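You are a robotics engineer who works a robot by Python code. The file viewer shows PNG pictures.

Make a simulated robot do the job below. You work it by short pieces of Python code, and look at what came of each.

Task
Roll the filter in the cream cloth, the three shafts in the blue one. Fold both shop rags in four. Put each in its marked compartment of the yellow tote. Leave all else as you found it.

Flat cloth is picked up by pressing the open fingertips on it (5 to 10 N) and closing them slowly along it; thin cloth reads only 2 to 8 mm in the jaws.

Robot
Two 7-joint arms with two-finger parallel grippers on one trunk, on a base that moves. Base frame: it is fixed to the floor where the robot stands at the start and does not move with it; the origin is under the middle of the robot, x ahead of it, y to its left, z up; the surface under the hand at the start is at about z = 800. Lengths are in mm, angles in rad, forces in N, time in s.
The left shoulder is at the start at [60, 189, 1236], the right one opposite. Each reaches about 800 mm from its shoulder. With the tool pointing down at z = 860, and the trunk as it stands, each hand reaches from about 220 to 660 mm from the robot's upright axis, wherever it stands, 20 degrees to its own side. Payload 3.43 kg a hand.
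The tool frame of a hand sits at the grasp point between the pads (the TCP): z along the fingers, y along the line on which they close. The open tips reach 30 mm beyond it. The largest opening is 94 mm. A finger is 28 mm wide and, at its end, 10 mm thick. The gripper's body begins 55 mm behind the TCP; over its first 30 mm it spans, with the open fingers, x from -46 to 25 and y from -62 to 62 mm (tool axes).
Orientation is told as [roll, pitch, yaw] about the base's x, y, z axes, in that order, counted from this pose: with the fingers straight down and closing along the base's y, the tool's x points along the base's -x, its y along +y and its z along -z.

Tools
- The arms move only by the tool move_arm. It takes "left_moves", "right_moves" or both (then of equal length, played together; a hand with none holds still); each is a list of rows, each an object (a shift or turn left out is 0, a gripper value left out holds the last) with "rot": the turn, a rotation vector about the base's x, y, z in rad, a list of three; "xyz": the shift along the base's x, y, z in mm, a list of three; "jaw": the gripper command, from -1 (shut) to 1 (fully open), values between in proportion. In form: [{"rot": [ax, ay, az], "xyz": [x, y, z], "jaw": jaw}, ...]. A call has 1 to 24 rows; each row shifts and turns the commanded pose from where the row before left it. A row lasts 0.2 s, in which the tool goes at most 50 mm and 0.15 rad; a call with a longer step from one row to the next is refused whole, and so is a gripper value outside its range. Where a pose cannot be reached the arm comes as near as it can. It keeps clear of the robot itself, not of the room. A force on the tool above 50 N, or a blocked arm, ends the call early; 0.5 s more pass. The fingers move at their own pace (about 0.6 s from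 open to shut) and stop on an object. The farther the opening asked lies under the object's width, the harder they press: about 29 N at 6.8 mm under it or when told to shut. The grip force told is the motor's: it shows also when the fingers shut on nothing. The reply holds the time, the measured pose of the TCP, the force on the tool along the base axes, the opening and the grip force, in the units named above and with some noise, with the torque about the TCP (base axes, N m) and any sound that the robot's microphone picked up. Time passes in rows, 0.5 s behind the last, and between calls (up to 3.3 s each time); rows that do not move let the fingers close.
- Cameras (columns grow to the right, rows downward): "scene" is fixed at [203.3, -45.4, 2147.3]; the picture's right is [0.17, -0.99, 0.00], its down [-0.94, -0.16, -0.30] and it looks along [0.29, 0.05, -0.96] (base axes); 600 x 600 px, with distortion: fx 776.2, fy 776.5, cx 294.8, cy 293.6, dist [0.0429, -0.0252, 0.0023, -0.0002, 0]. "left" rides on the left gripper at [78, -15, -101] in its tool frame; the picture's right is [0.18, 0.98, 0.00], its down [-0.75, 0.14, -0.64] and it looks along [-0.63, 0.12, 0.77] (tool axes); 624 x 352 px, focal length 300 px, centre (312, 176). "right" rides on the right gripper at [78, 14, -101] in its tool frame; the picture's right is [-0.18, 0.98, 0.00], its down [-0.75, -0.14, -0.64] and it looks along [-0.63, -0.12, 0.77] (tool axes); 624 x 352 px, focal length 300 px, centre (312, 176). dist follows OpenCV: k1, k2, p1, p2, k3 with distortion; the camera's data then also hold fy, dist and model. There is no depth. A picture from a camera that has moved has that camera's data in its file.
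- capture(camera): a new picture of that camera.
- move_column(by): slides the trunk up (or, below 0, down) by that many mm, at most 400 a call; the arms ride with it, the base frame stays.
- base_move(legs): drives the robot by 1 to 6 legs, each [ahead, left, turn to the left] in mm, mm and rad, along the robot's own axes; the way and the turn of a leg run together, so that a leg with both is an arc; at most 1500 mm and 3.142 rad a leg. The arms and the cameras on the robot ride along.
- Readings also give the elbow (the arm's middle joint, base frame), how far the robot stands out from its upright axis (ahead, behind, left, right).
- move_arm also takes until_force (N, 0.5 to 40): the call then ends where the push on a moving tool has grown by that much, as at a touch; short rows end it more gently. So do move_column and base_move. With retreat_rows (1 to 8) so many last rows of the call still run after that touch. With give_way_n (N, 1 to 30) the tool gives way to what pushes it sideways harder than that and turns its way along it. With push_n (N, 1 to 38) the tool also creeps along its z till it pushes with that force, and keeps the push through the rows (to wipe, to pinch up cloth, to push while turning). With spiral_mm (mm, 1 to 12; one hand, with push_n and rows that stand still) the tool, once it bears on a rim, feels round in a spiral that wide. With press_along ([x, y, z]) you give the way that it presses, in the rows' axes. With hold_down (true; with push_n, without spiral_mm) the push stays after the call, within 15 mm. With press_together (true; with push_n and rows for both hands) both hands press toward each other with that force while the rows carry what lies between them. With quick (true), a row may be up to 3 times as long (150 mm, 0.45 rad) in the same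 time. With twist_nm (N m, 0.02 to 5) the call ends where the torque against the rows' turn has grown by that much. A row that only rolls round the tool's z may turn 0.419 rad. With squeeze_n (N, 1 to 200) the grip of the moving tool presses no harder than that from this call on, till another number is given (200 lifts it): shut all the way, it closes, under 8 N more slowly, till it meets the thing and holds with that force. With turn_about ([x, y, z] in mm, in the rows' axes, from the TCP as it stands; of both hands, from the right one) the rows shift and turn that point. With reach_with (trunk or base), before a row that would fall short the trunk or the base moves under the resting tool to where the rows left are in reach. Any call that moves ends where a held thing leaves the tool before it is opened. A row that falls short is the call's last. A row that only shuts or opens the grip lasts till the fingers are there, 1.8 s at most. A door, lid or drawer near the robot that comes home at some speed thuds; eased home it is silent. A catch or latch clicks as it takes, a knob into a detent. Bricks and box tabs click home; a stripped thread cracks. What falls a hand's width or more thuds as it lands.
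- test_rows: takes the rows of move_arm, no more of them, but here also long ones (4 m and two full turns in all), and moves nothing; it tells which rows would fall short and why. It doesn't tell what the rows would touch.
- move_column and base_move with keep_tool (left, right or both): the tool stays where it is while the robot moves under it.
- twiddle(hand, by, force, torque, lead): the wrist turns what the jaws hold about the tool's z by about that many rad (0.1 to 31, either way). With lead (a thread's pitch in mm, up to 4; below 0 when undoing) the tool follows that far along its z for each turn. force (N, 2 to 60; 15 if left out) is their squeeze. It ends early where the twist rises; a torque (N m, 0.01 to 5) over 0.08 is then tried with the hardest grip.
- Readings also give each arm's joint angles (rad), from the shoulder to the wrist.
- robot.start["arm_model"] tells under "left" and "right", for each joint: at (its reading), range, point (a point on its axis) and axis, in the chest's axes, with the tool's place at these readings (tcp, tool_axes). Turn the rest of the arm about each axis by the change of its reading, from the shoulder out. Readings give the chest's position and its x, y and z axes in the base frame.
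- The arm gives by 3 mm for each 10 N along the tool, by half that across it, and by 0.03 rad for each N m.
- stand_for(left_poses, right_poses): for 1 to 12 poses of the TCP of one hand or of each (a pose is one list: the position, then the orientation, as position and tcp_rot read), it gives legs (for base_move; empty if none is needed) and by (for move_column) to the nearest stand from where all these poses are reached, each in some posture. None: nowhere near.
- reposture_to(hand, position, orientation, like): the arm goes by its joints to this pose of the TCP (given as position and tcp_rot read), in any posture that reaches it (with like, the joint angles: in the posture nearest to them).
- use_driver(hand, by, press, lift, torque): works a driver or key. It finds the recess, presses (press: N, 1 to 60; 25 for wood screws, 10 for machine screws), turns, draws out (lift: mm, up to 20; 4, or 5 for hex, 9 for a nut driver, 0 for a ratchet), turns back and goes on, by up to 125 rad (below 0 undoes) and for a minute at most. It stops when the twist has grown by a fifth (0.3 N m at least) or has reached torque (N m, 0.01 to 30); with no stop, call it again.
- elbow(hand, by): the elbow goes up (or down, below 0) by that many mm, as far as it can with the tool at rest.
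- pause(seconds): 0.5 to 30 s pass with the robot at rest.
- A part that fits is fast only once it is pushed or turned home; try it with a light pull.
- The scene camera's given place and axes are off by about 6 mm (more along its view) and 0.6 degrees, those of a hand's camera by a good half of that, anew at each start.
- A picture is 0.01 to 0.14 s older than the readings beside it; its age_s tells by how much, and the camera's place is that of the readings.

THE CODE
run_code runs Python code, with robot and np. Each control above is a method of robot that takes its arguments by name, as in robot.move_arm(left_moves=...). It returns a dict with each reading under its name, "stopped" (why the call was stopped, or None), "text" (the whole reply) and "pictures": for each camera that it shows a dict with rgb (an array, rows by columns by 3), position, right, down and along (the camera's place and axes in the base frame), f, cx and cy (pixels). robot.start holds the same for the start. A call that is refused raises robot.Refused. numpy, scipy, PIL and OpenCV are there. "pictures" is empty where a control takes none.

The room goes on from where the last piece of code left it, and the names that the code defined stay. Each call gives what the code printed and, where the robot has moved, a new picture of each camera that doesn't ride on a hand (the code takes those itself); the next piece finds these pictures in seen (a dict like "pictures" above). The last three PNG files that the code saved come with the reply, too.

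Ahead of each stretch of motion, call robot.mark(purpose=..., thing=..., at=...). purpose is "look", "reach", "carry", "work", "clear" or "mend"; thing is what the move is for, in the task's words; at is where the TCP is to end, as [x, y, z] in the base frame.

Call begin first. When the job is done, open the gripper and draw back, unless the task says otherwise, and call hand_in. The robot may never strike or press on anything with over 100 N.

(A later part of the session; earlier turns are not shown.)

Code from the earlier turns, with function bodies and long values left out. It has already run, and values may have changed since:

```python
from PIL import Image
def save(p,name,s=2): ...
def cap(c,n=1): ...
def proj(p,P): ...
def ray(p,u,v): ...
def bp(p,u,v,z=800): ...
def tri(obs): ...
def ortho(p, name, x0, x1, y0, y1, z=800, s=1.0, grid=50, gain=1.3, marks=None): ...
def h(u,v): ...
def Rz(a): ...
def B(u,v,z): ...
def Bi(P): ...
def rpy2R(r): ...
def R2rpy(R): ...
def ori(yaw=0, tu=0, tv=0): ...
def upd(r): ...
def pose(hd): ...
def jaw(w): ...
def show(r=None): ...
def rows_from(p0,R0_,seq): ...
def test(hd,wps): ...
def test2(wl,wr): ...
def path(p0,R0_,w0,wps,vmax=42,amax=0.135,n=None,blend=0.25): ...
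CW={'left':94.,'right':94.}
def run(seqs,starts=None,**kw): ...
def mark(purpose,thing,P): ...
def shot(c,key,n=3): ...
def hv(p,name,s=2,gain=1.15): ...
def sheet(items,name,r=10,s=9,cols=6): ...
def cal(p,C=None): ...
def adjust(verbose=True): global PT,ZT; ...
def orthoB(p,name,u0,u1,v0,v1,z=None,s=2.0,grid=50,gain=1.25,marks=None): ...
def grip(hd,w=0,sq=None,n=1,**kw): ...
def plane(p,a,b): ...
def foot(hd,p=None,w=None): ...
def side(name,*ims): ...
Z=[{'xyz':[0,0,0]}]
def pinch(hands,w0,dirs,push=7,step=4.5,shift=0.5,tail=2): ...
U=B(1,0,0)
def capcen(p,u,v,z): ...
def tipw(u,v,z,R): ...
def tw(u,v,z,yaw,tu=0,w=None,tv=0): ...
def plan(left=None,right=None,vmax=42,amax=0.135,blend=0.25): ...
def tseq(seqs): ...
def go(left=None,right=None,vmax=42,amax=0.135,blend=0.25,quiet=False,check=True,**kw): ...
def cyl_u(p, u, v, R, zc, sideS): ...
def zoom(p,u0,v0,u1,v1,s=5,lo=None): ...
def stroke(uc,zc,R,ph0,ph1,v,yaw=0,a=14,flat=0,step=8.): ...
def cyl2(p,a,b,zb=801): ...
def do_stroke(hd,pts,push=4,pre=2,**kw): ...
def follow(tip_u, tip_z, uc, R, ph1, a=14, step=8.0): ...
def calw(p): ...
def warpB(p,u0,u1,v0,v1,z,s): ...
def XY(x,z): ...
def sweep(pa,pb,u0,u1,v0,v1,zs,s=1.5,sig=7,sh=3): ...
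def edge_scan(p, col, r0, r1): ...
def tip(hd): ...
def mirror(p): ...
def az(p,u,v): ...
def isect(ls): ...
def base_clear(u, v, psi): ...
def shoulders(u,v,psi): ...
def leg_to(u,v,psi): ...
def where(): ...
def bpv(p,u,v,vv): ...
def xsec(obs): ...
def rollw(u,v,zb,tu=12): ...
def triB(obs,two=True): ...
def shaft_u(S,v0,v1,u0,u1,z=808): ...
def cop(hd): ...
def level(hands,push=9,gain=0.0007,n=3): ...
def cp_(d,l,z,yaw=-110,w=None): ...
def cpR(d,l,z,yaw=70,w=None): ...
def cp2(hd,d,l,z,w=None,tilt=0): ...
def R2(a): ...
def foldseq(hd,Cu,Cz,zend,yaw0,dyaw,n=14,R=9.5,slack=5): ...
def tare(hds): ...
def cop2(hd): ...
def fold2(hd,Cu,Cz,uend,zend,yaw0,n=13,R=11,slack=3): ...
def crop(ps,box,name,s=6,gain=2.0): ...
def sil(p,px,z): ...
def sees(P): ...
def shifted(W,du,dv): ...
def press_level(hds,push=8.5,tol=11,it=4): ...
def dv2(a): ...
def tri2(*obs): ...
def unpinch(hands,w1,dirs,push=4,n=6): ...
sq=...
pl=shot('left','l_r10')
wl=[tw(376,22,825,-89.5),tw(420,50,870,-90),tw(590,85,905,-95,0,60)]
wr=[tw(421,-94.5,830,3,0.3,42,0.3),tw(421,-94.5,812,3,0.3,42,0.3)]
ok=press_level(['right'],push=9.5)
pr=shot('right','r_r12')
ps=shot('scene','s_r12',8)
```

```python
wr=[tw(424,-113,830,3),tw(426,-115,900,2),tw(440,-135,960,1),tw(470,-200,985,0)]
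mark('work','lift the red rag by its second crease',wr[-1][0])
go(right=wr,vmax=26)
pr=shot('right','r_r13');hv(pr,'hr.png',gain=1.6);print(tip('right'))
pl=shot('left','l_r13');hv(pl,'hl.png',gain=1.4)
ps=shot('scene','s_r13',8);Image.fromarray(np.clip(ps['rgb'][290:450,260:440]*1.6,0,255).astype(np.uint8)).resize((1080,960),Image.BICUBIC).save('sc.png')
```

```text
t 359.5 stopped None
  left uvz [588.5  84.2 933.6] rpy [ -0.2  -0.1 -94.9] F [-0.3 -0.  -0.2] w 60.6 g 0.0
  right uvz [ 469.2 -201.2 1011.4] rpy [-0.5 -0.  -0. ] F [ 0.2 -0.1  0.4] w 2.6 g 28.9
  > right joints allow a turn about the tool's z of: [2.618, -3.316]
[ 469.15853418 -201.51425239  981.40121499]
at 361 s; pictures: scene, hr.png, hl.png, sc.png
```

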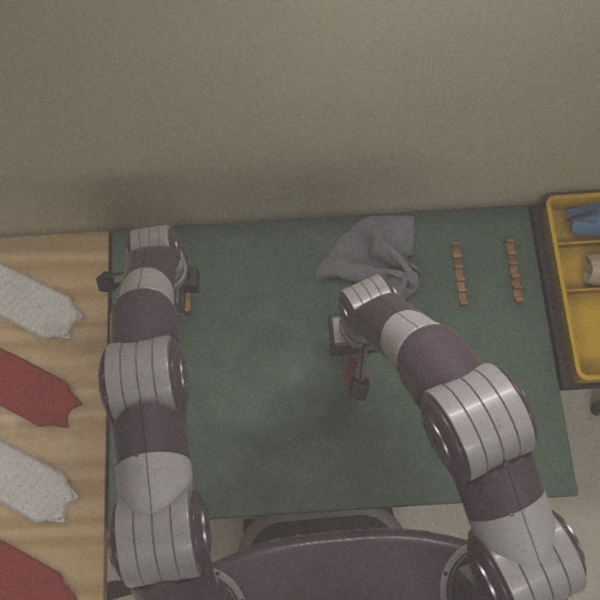

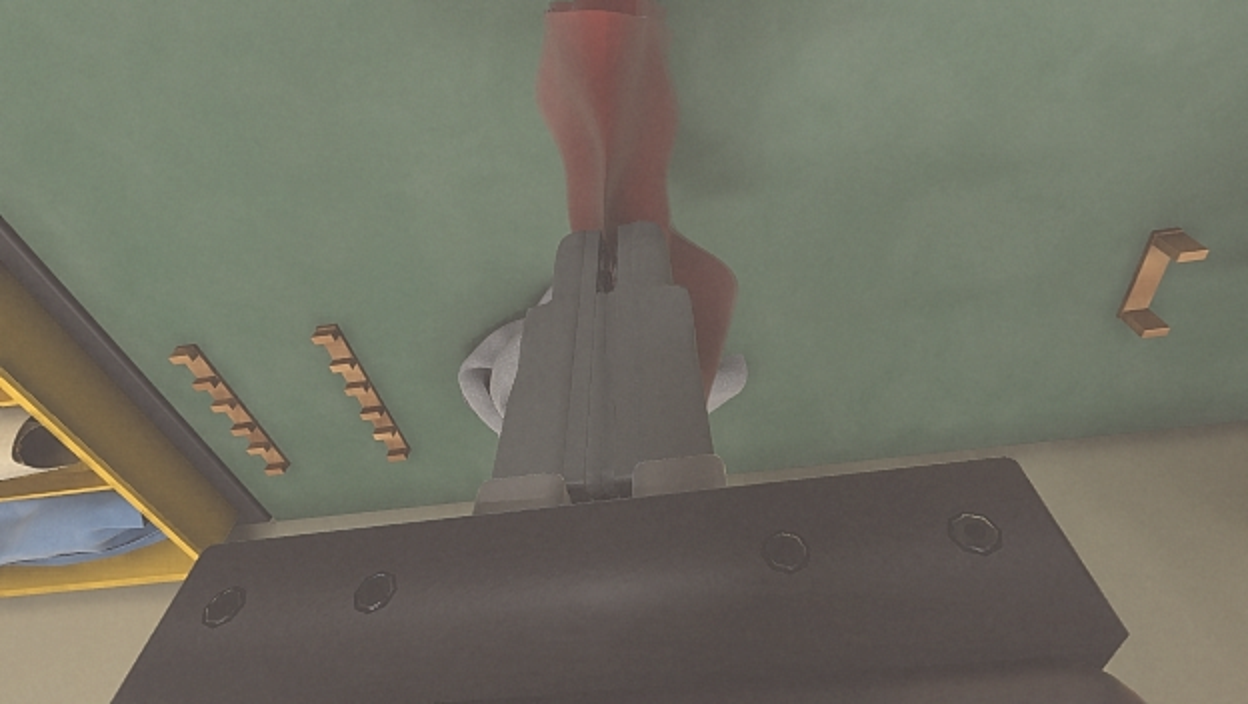

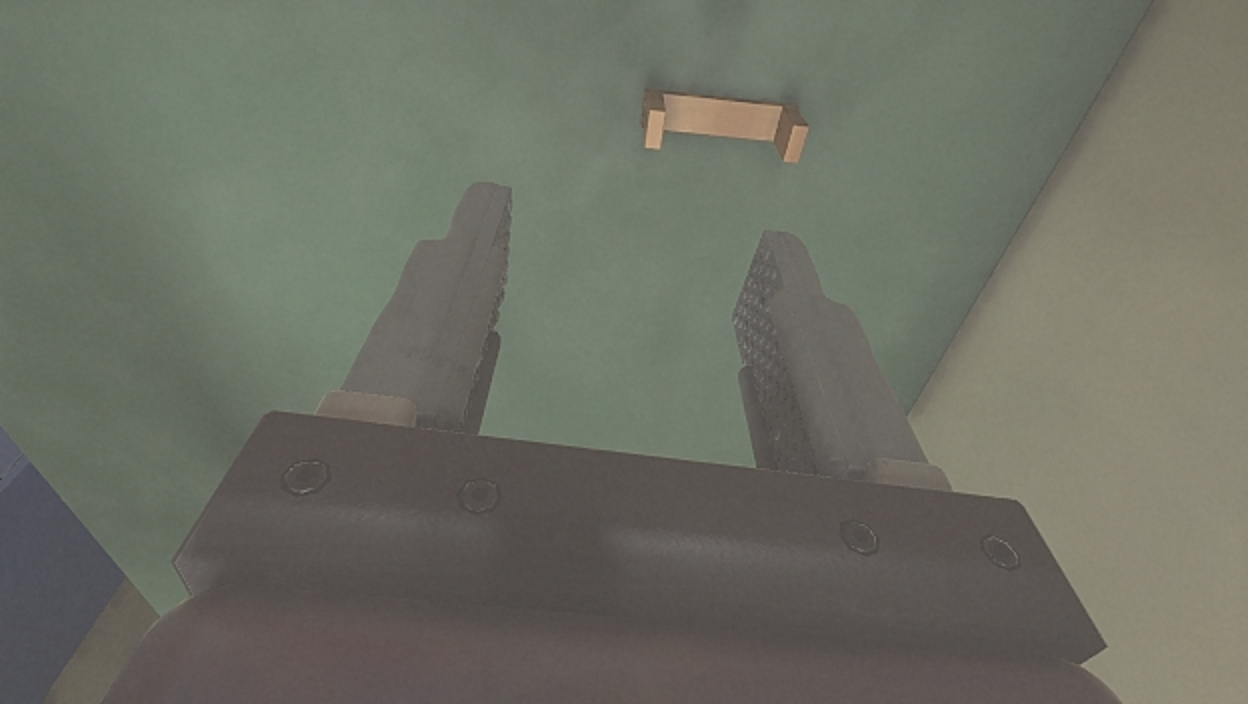

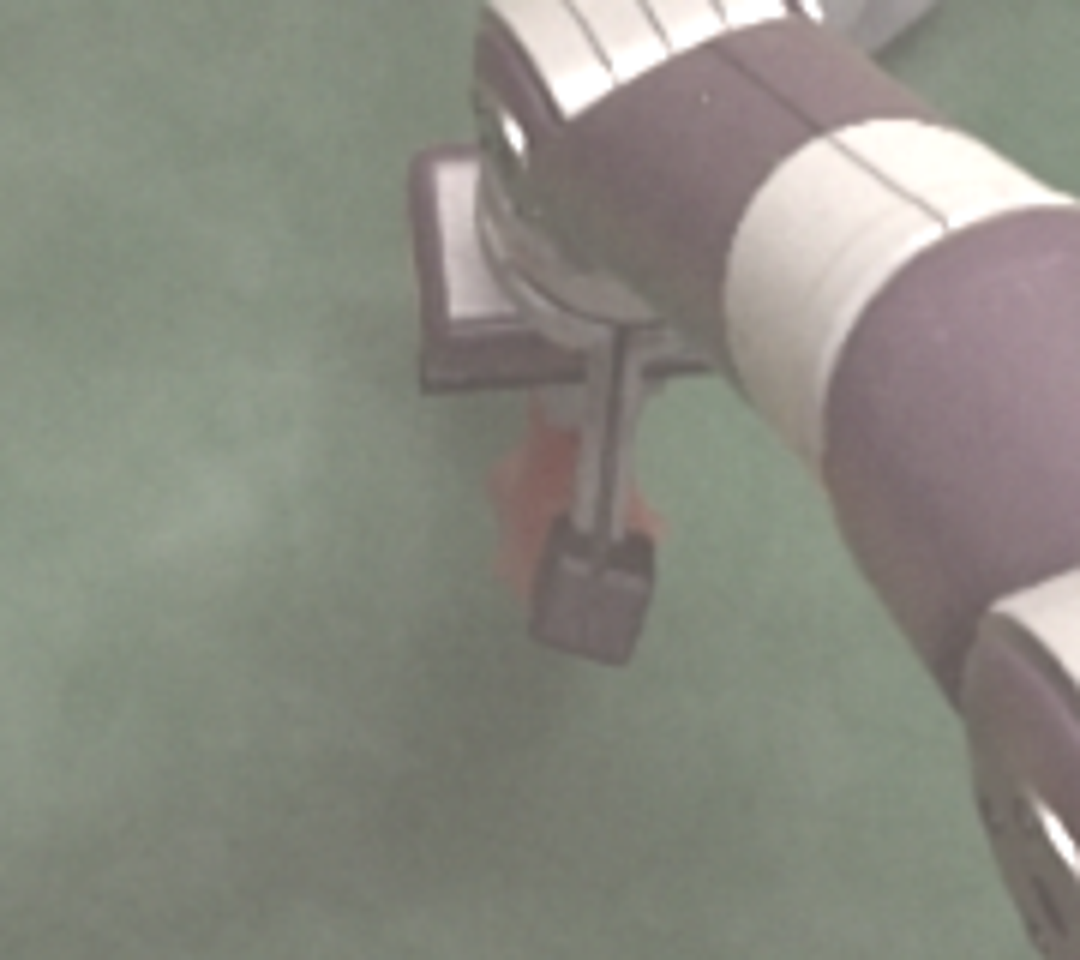

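```python
pr=shot('right','r_r14',1);pr2=shot('right','r_r14b',1);crop([pr,pr2],(240,0,390,220),'cr.png',4,1.7)
```

```text
at 361 s; pictures: cr.png
```

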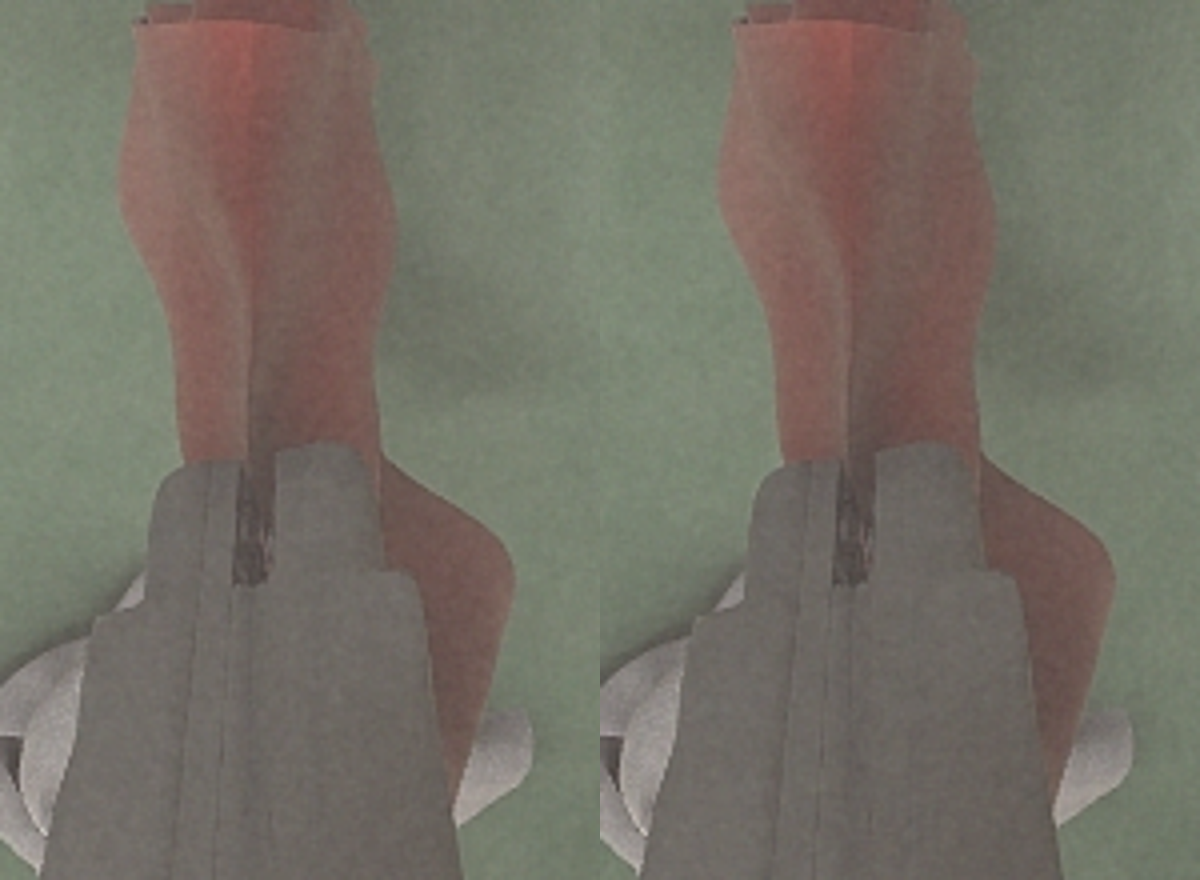

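```python
mark('carry','folded red rag to the RAGS compartment',tw(512,-560,965,0)[0])
leg,_=leg_to(50,-252,1.1);r=upd(robot.base_move(legs=[leg]));where()
W=[tw(505,-470,980,0),tw(512,-550,965,0)]
W2=[tw(512,-630,918,0,0,None,-5),tw(512,-690,880,0,0,None,-10),tw(512,-780,835,0,0,None,-16),tw(512,-872,812,0,0,None,-20),tw(512,-890,830,0,0,None,-20),tw(512,-880,900,0,0,None,-20)]
print(tseq(plan(right=W+W2,vmax=60)))
go(right=W,vmax=36)
pr=shot('right','r_r15',2);hv(pr,'hr.png',gain=1.5);print(tip('right'),tip('left'))
```

```text
base uv [  53.5 -253.9] psi 1.3 chest z 1169.5
every row is in reach
t 364.8 stopped None
  left uvz [589.1 -24.2 933.7] rpy [ -0.2   0.  -94.8] F [-0.2 -0.1 -0.2] w 60.6 g 0.1
  right uvz [ 511.4 -550.5  994.6] rpy [-0.2  0.   0.1] F [0.  0.1 0.1] w 2.6 g 28.8
  > right joints allow a turn about the tool's z of: [3.142, -2.618]
[ 511.3710584  -550.66275627  964.60024   ] [589.04093138 -24.18594041 903.700135  ]
at 365 s; pictures: scene, hr.png
```

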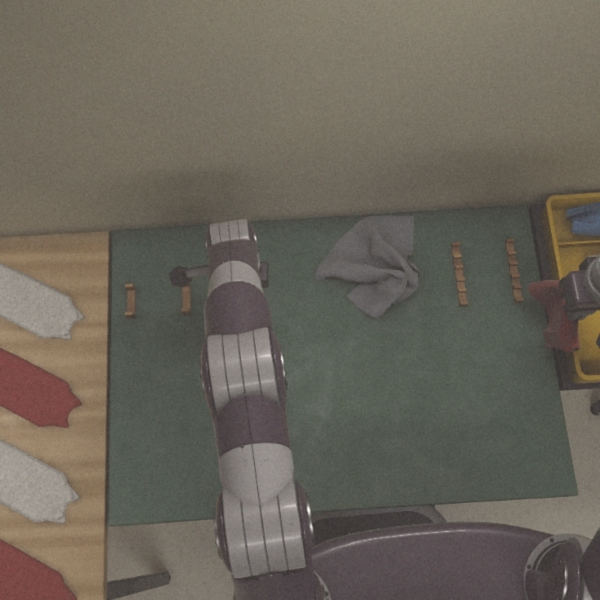

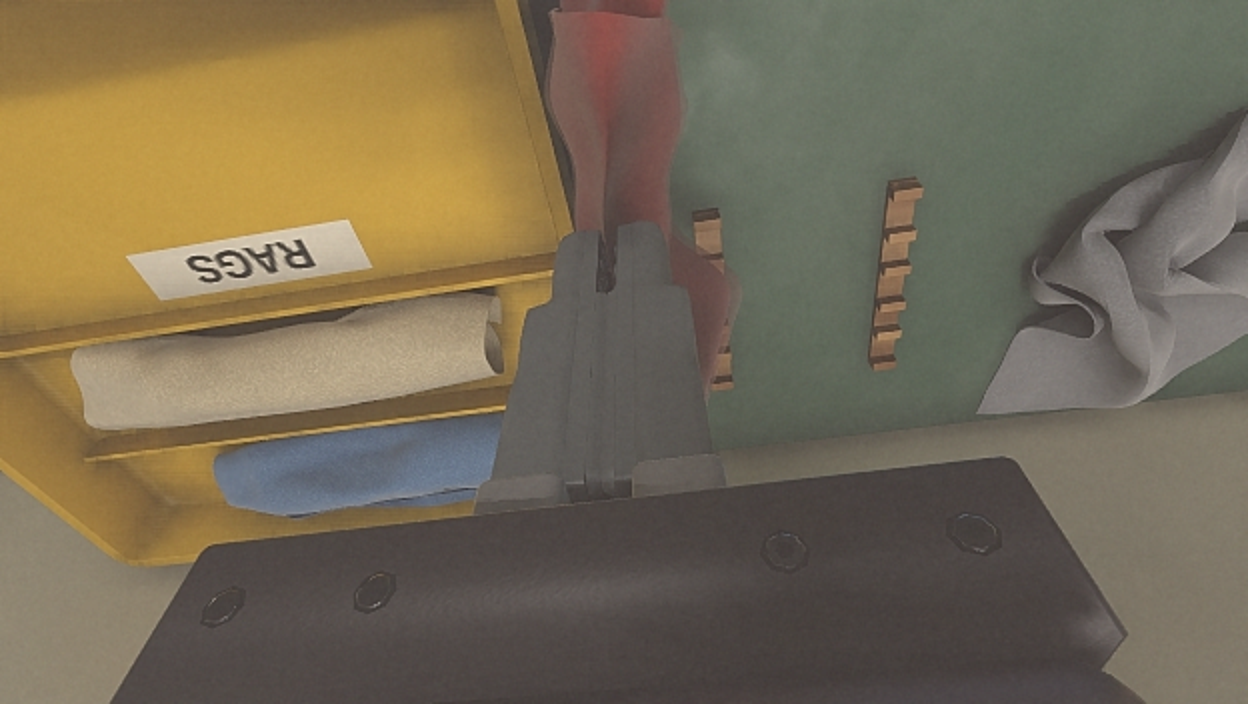

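```python
ps=shot('scene','s_r15',8);Image.fromarray(np.clip(ps['rgb'][250:400,500:600]*1.7,0,255).astype(np.uint8)).resize((700,1050),Image.BICUBIC).save('sc.png')
pr=shot('right','r_r15b',4)
orthoB(pr,'o_r.png',400,790,-980,-540,z=803,s=2.6,grid=20,gain=1.5)
```

```text
at 366 s; pictures: sc.png, o_r.png
```

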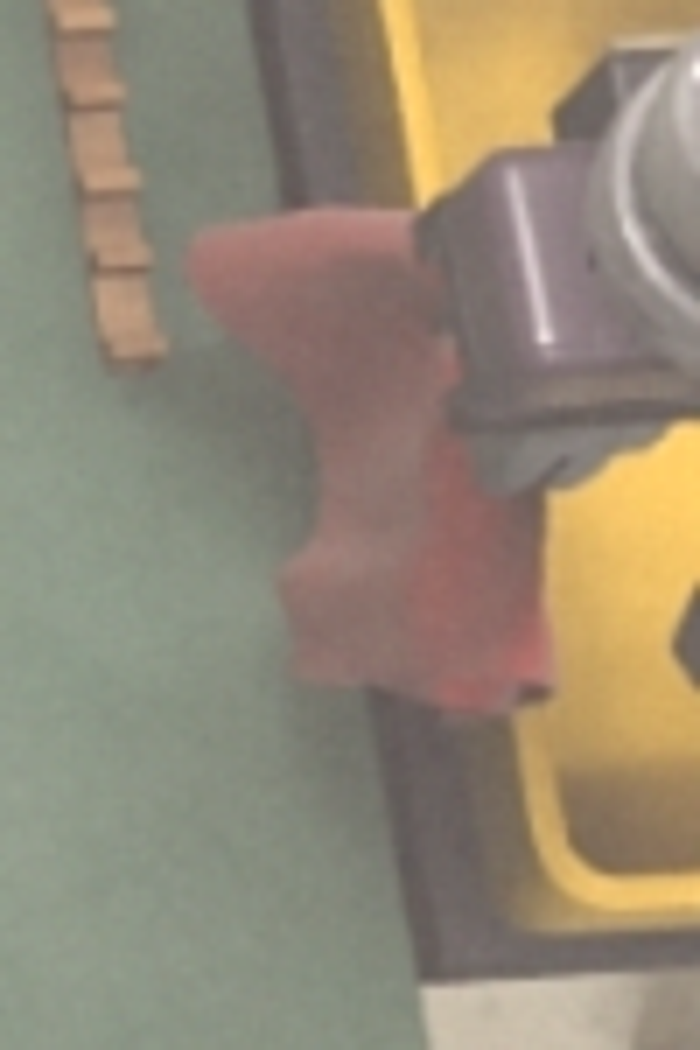

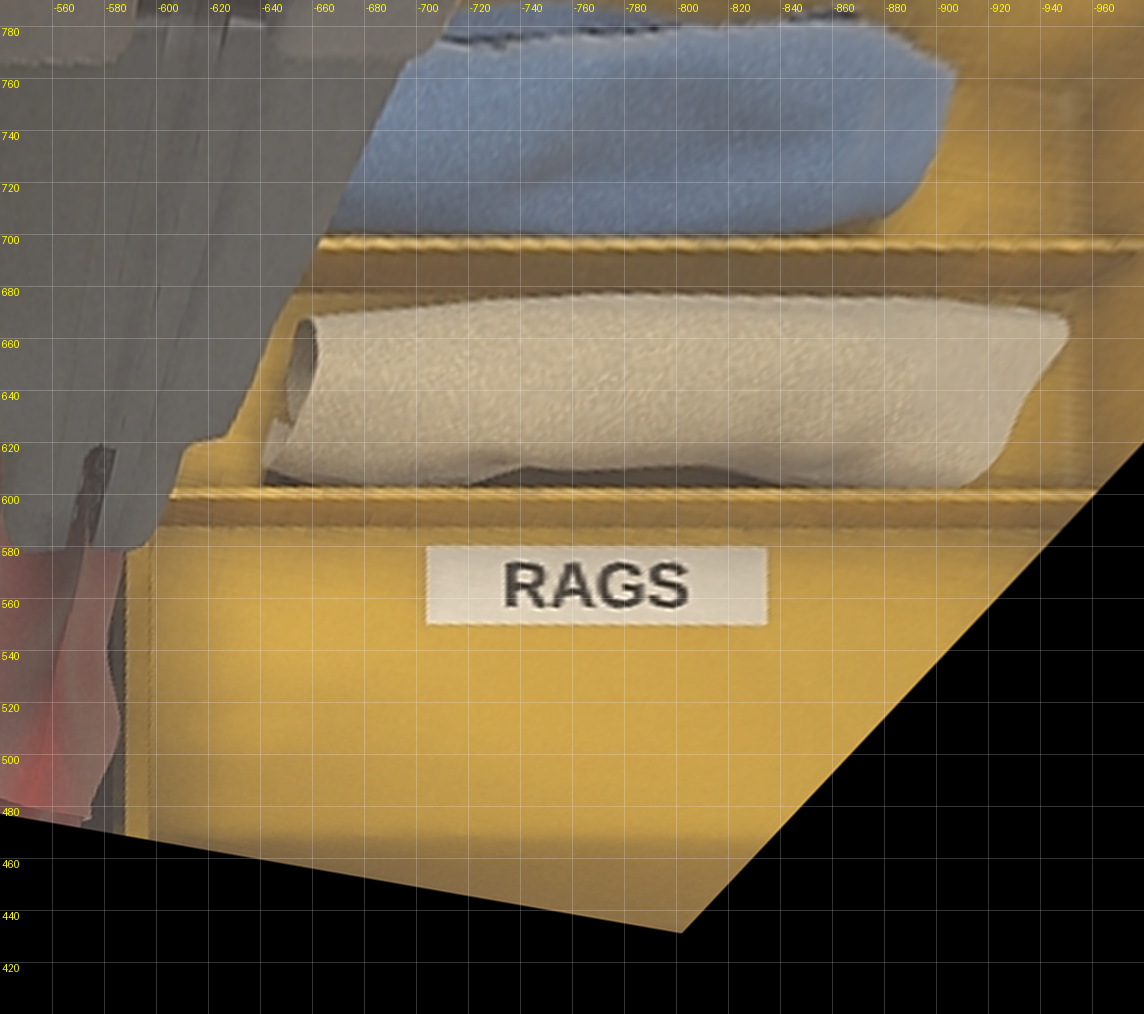

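```python
def sp(x,y,z): return Bi(bp(cal(ps),500+x/7-.5,250+y/7-.5,z)).round(1).tolist()
for nm,x,y in(('far low',195,245),('far mid',340,208),('near low',297,678),('near mid',460,712),('near top',553,695),('tip',505,490)):
    print(nm,[sp(x,y,z) for z in(865,900,935,965)])
print('rim',sp(640,878,850),sp(640,908,850))
```

```text
far low [[589.1, -510.8, 865.0], [578.2, -499.2, 900.0], [567.3, -487.7, 935.0], [557.9, -477.8, 965.0]]
far mid [[596.3, -547.7, 865.0], [585.2, -535.1, 900.0], [574.1, -522.6, 935.0], [564.6, -511.9, 965.0]]
near low [[478.9, -517.7, 865.0], [471.0, -506.0, 900.0], [463.1, -494.2, 935.0], [456.3, -484.2, 965.0]]
near mid [[468.1, -554.9, 865.0], [460.5, -542.2, 900.0], [452.9, -529.4, 935.0], [446.4, -518.5, 965.0]]
near top [[470.9, -577.6, 865.0], [463.2, -564.3, 900.0], [455.5, -550.9, 935.0], [448.9, -539.5, 965.0]]
tip [[522.1, -575.3, 865.0], [513.0, -562.0, 900.0], [503.9, -548.7, 935.0], [496.2, -537.3, 965.0]]
rim [428.3, -595.9, 850.0] [421.1, -594.5, 850.0]
at 366 s; pictures: none, as the robot has not moved
```

```python
W2=[tw(505,-590,935,0,0,None,-2),tw(505,-640,905,0,0,None,-6),tw(506,-700,868,0,0,None,-11),tw(508,-780,832,0,0,None,-16),tw(511,-850,817,0,0,None,-19),tw(512,-882,813,0,0,None,-20)]
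mark('carry','folded red rag into the RAGS compartment',W2[-1][0])
go(right=W2,vmax=22)
pr=shot('right','r_r16',3);hv(pr,'hr.png',gain=1.6);print(tip('right'))
```

```text
t 370.4 stopped None
  left uvz [589.  -24.  933.8] rpy [ -0.2   0.  -94.8] F [-0.2 -0.1 -0.3] w 60.6 g 0.1
  right uvz [ 512.4 -871.7  843.2] rpy [-19.5  -0.3  -0.2] F [0.3 3.  5.1] w 2.6 g 29.4
  > right joints allow a turn about the tool's z of: [3.491, -2.618]
[ 512.51507911 -881.69540967  814.91771357]
at 371 s; pictures: scene, hr.png
```

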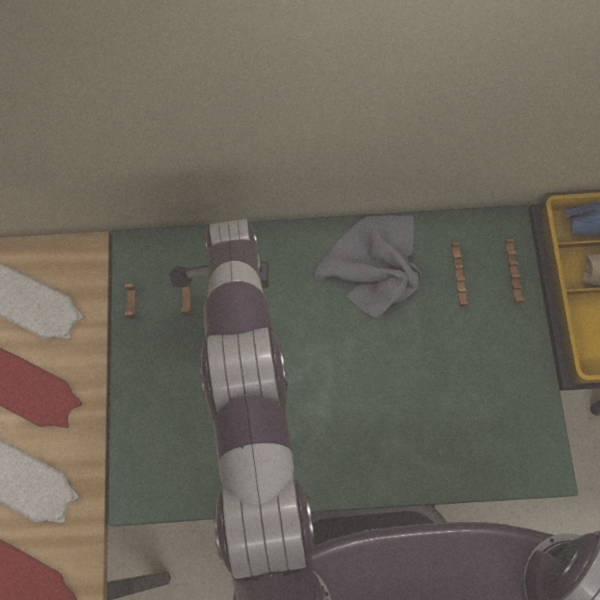

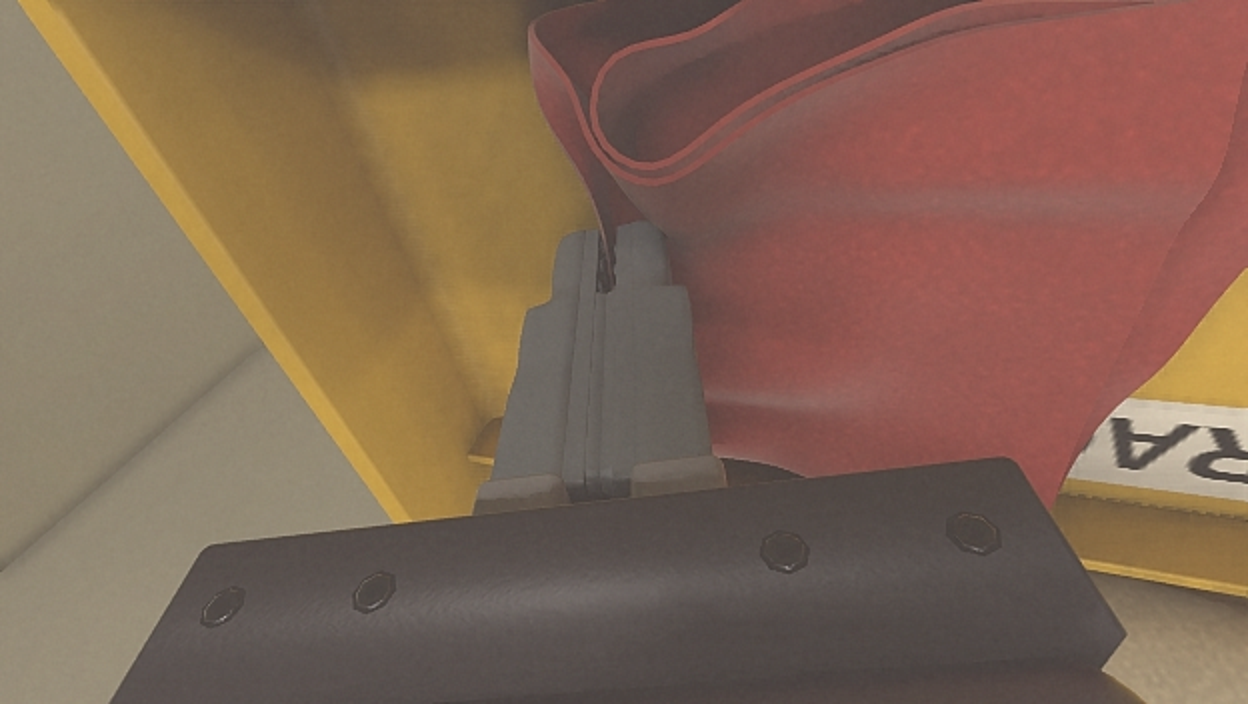

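```python
P=[(-884,817.5,9),(-888,819.5,16),(-893,821.5,22),(-901,823,24),(-909,825,24),(-913,833,24),(-908,852,28),(-890,880,36),(-860,912,46),(-835,935,50),(-825,942,50)]
sq={'right':[tw(512.4,v,z,0,0,w,-20+(0 if z<870 else (z-870)/72*12)) for v,z,w in P]};print(tseq(sq))
mark('clear','red rag in the tote',sq['right'][-1][0])
r=run(sq);show(r)
pr=shot('right','r_r17',3);hv(pr,'hr.png',gain=1.6);print(tip('right'))
orthoB(pr,'o_r.png',420,700,-980,-680,z=812,s=3.5,grid=20,gain=1.6)
```

```text
every row is in reach
t 373.8 stopped None
  left uvz [589.1 -24.9 934. ] rpy [ -0.2   0.  -94.8] F [-0.5 -0.1 -0.2] w 60.6 g 0.1
  right uvz [ 513.3 -821.   970.1] rpy [-8.2  0.2  0. ] F [ 0.6 -0.1  0.5] w 49.4 g 0.1
  > right joints allow a turn about the tool's z of: [3.665, -2.269]
[ 513.225638   -825.28818142  940.40634628]
at 374 s; pictures: scene, hr.png, o_r.png
```

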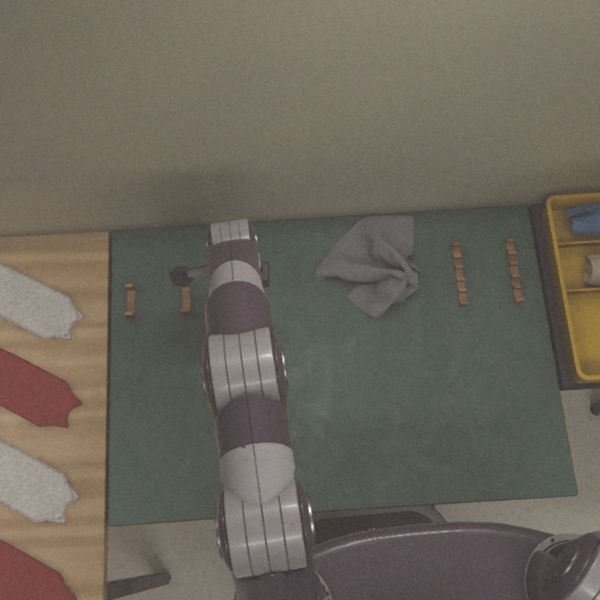

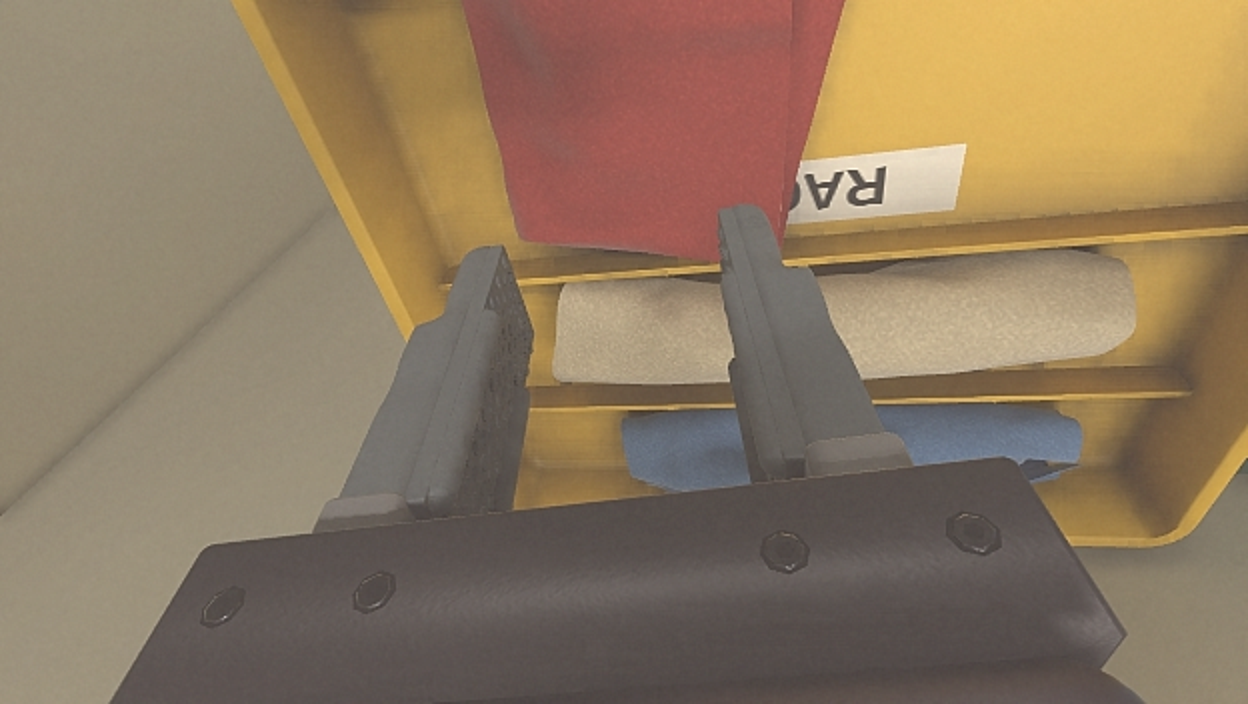

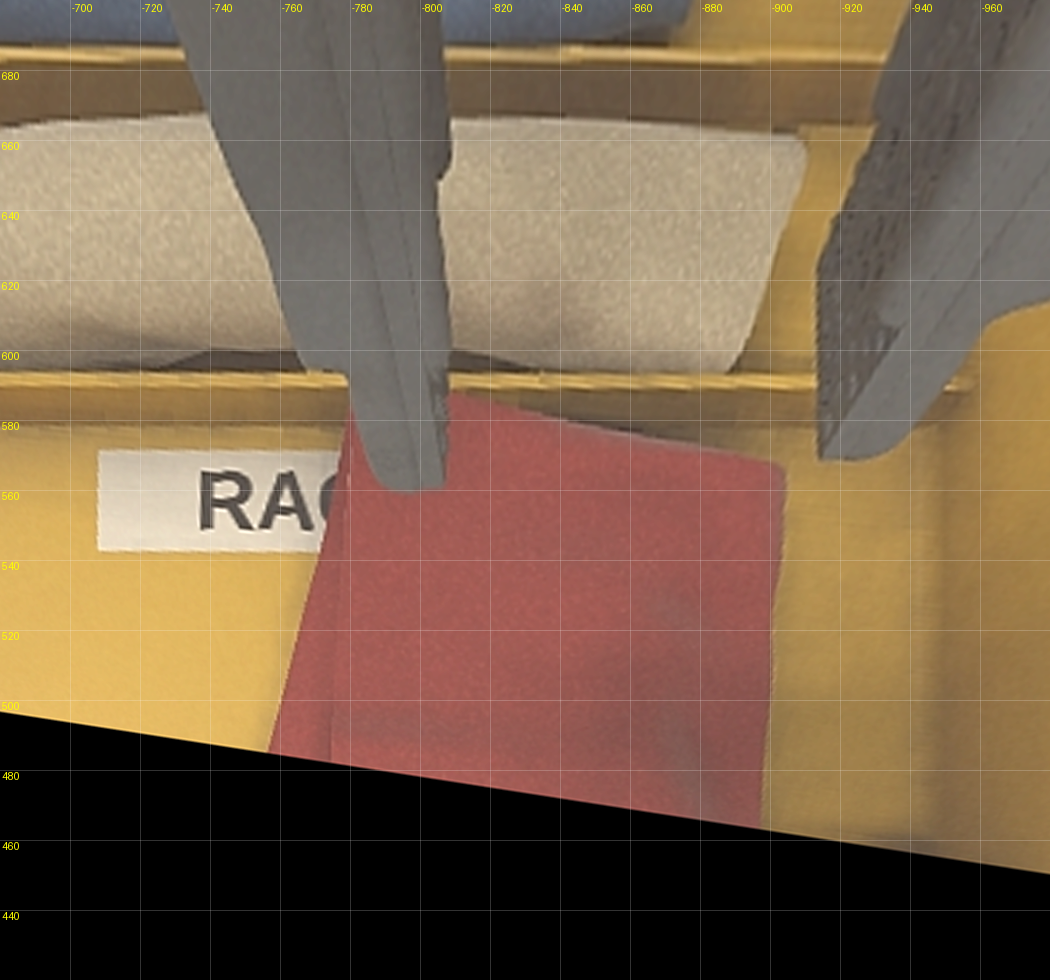

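```python
W=[tw(440,-775,965,-5,0,60,-4)]
mark('clear','red rag in the tote',W[-1][0])
go(right=W,vmax=36)
pr=shot('right','r_r18',8);hv(pr,'hr.png',gain=1.6);print(tip('right'))
orthoB(pr,'o_r.png',410,620,-950,-700,z=811,s=4.5,grid=20,gain=1.9)
```

```text
t 375.2 stopped None
  left uvz [589.2 -24.7 933.9] rpy [ -0.2   0.  -94.8] F [-0.3 -0.1 -0.3] w 60.6 g 0.0
  right uvz [ 439.9 -772.3  995.2] rpy [-4.  -0.3 -4.7] F [ 0.4 -0.7  0.4] w 58.5 g 0.0
  > right joints allow a turn about the tool's z of: [3.491, -2.269]
[ 439.90519966 -774.41151955  965.27384407]
at 375 s; pictures: scene, hr.png, o_r.png
```

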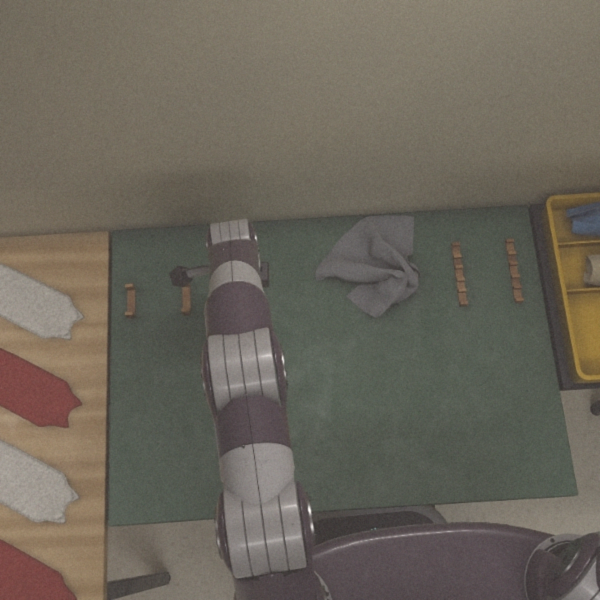

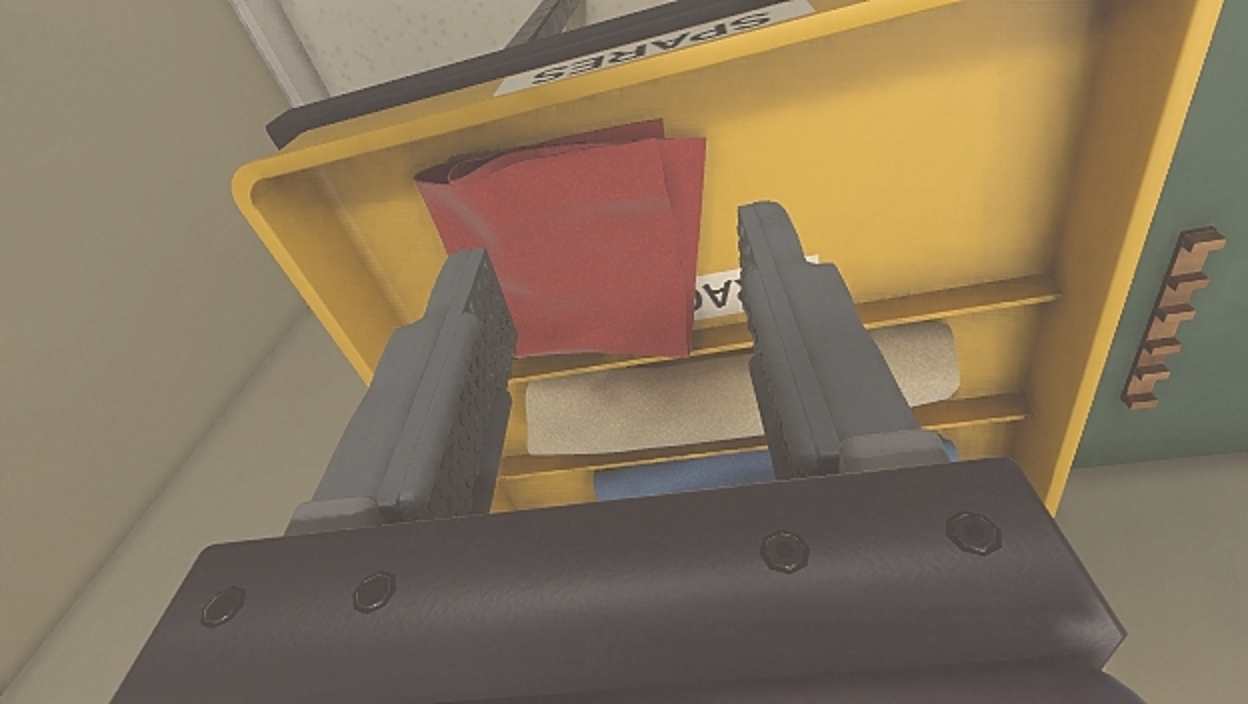

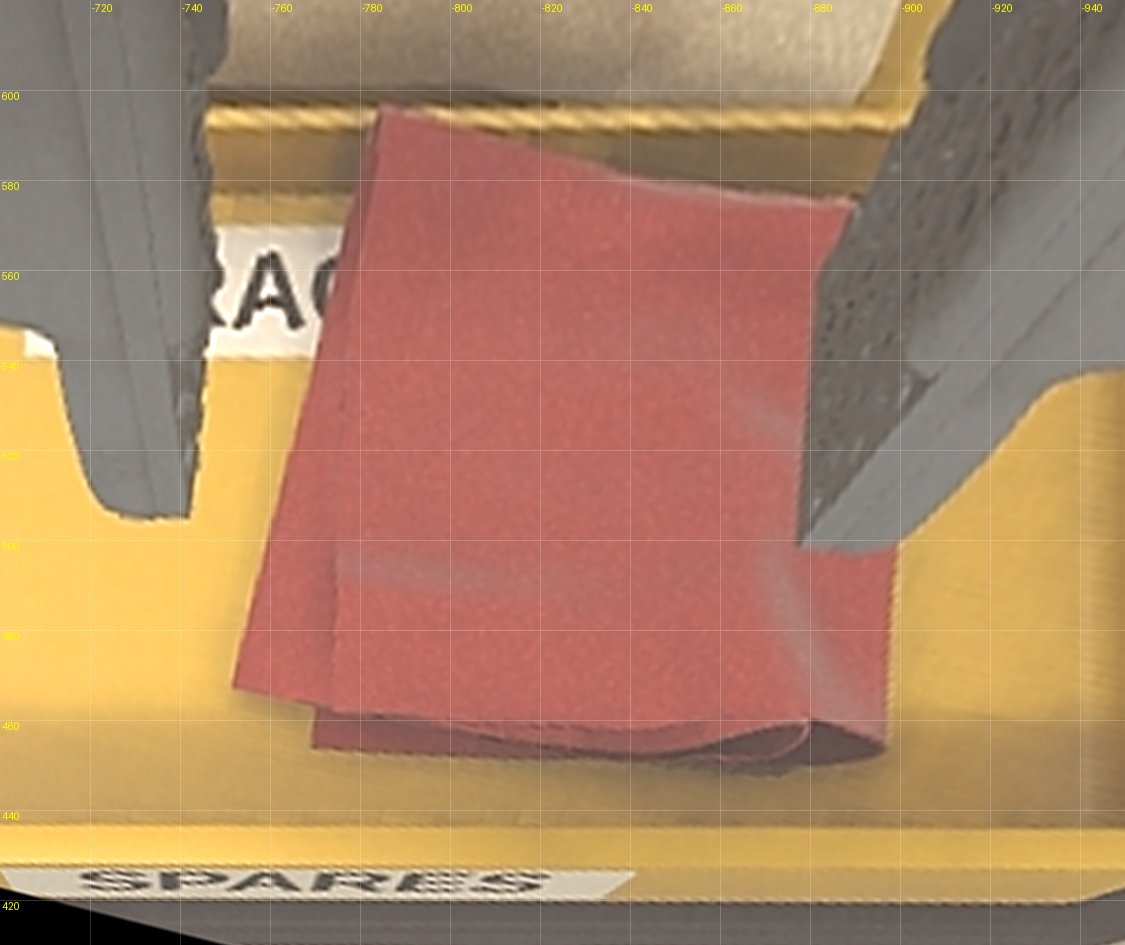

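```python
W=[tw(470,-600,960,-20,0,40),tw(570,-300,905,-42,0,34),tw(598,-228,868,-47,0.5,34,0.3)]
mark('reach','free corner of the grey rag',W[-1][0])
go(right=W,vmax=46)
pr=shot('right','r_g1',4);pl=shot('left','l_g1',4);hv(pr,'hr.png',gain=1.6);hv(pl,'hl.png',gain=1.4);print(tip('right'))
orthoB(pr,'o_r.png',550,720,-320,-130,z=804,s=5,grid=10,gain=1.7,marks=foot('right'))
```

```text
t 379.2 stopped None
  left uvz [589.1 -23.1 933.4] rpy [ -0.2  -0.1 -94.8] F [-0.3 -0.  -0.1] w 60.6 g 0.1
  right uvz [ 597.6 -229.1  897.5] rpy [  0.5  -0.3 -47. ] F [ 0.3 -0.3  0.6] w 33.0 g 0.0
  > right joints allow a turn about the tool's z of: [1.745, -4.189]
[ 597.92637426 -229.03190228  867.50175497]
at 379 s; pictures: scene, hr.png, hl.png, o_r.png
```

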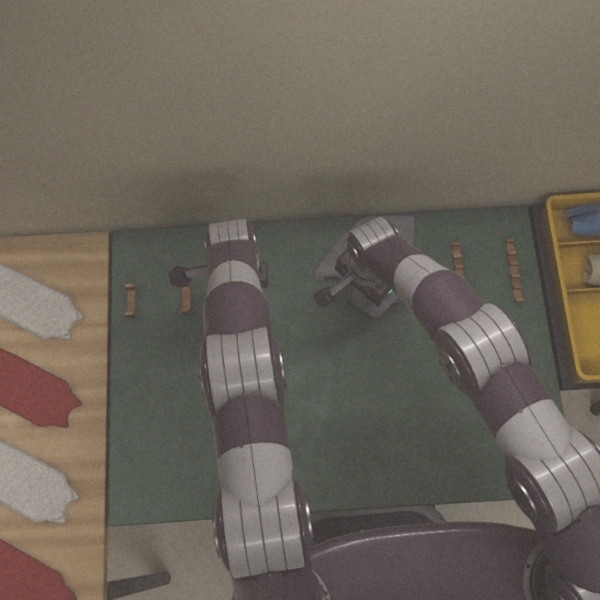

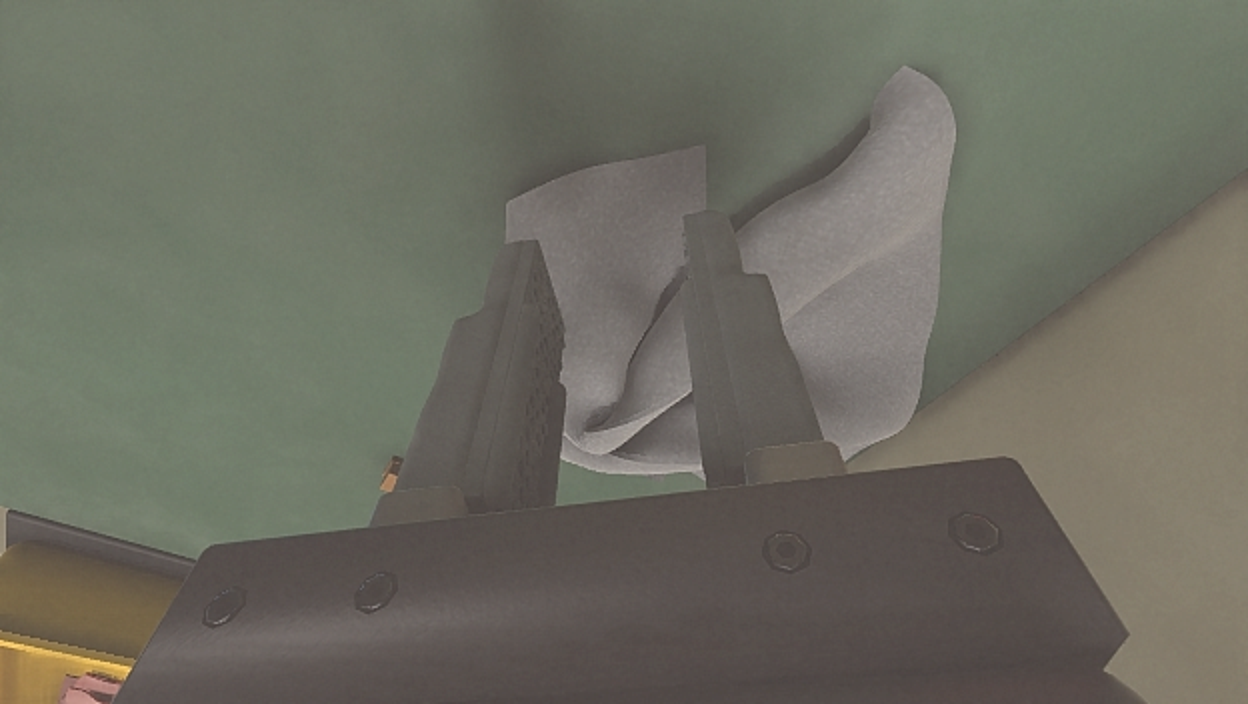

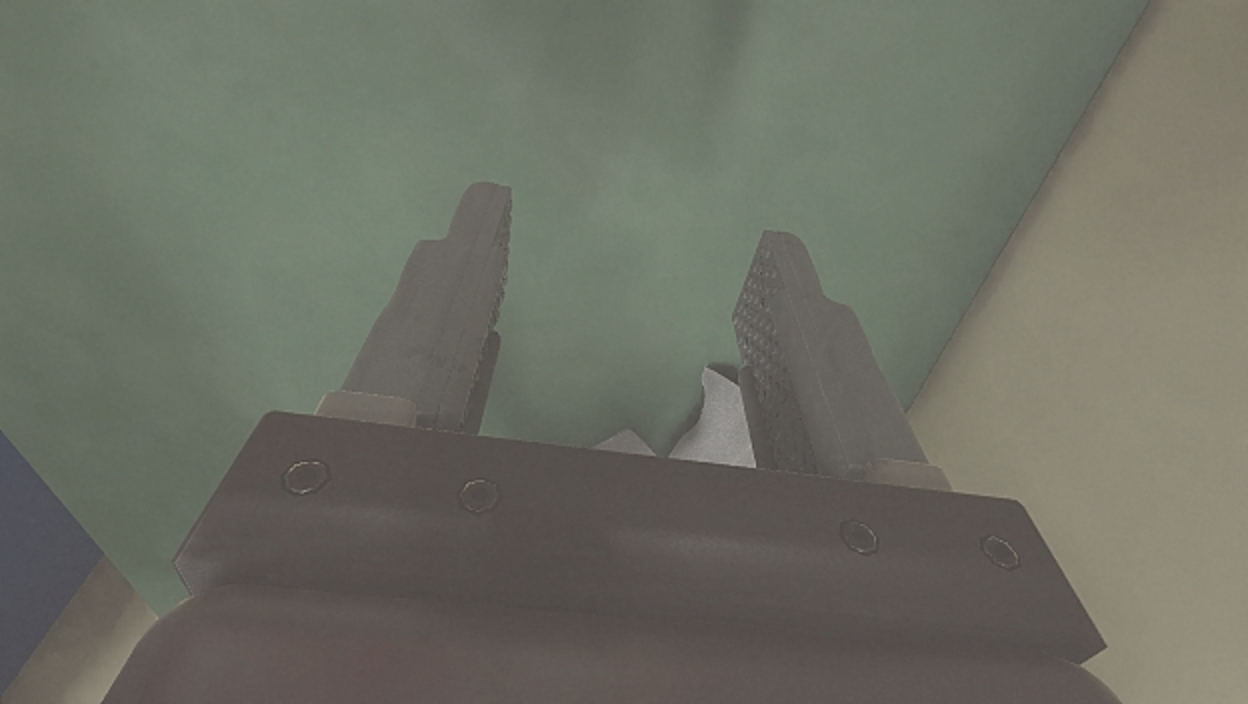

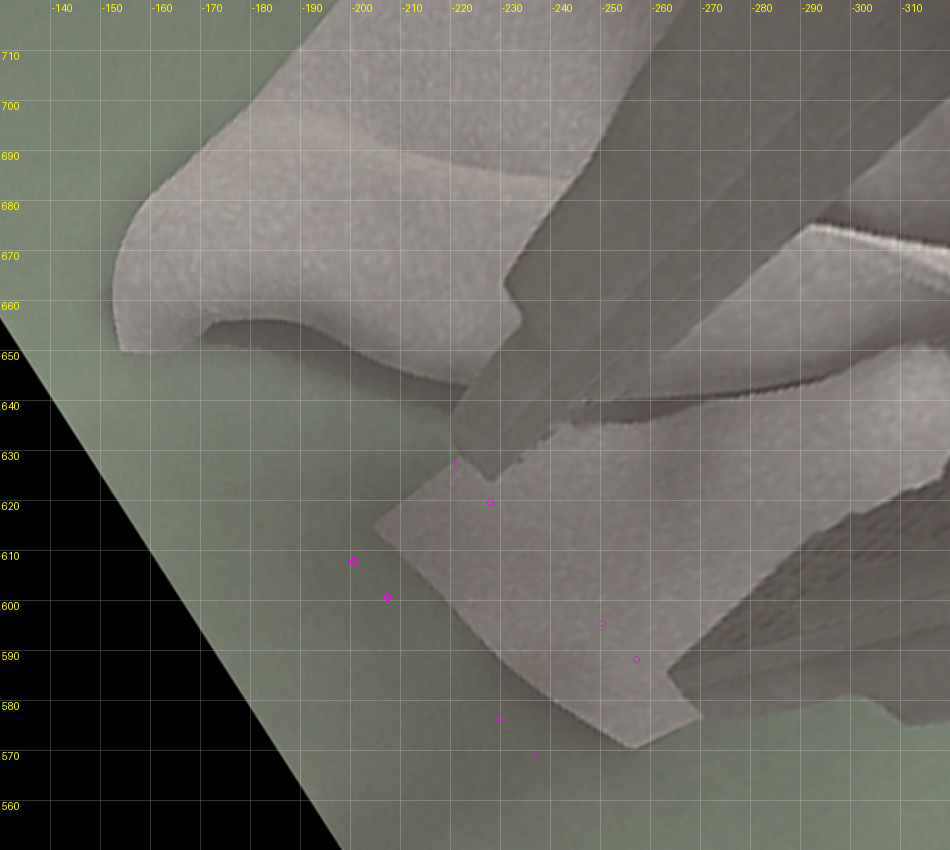

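```python
G=np.array([615,-204.5]);ai=-139
c=G+dv2(ai)*23.5+dv2(ai+90)*12.5
wr=[tw(c[0],c[1],830,90+ai,0.6,28,0.3),tw(c[0],c[1],810,90+ai,0.6,28,0.3)]
mark('reach','free corner of the grey rag',wr[-1][0])
go(right=wr,vmax=22,quiet=True);tare(['right'])
pr=shot('right','r_g2');hv(pr,'hr.png',gain=1.7);orthoB(pr,'o_r.png',560,670,-280,-170,z=804,s=6,grid=10,gain=1.9,marks=foot('right'))
```

```text
at 380 s; pictures: scene, hr.png, o_r.png
```

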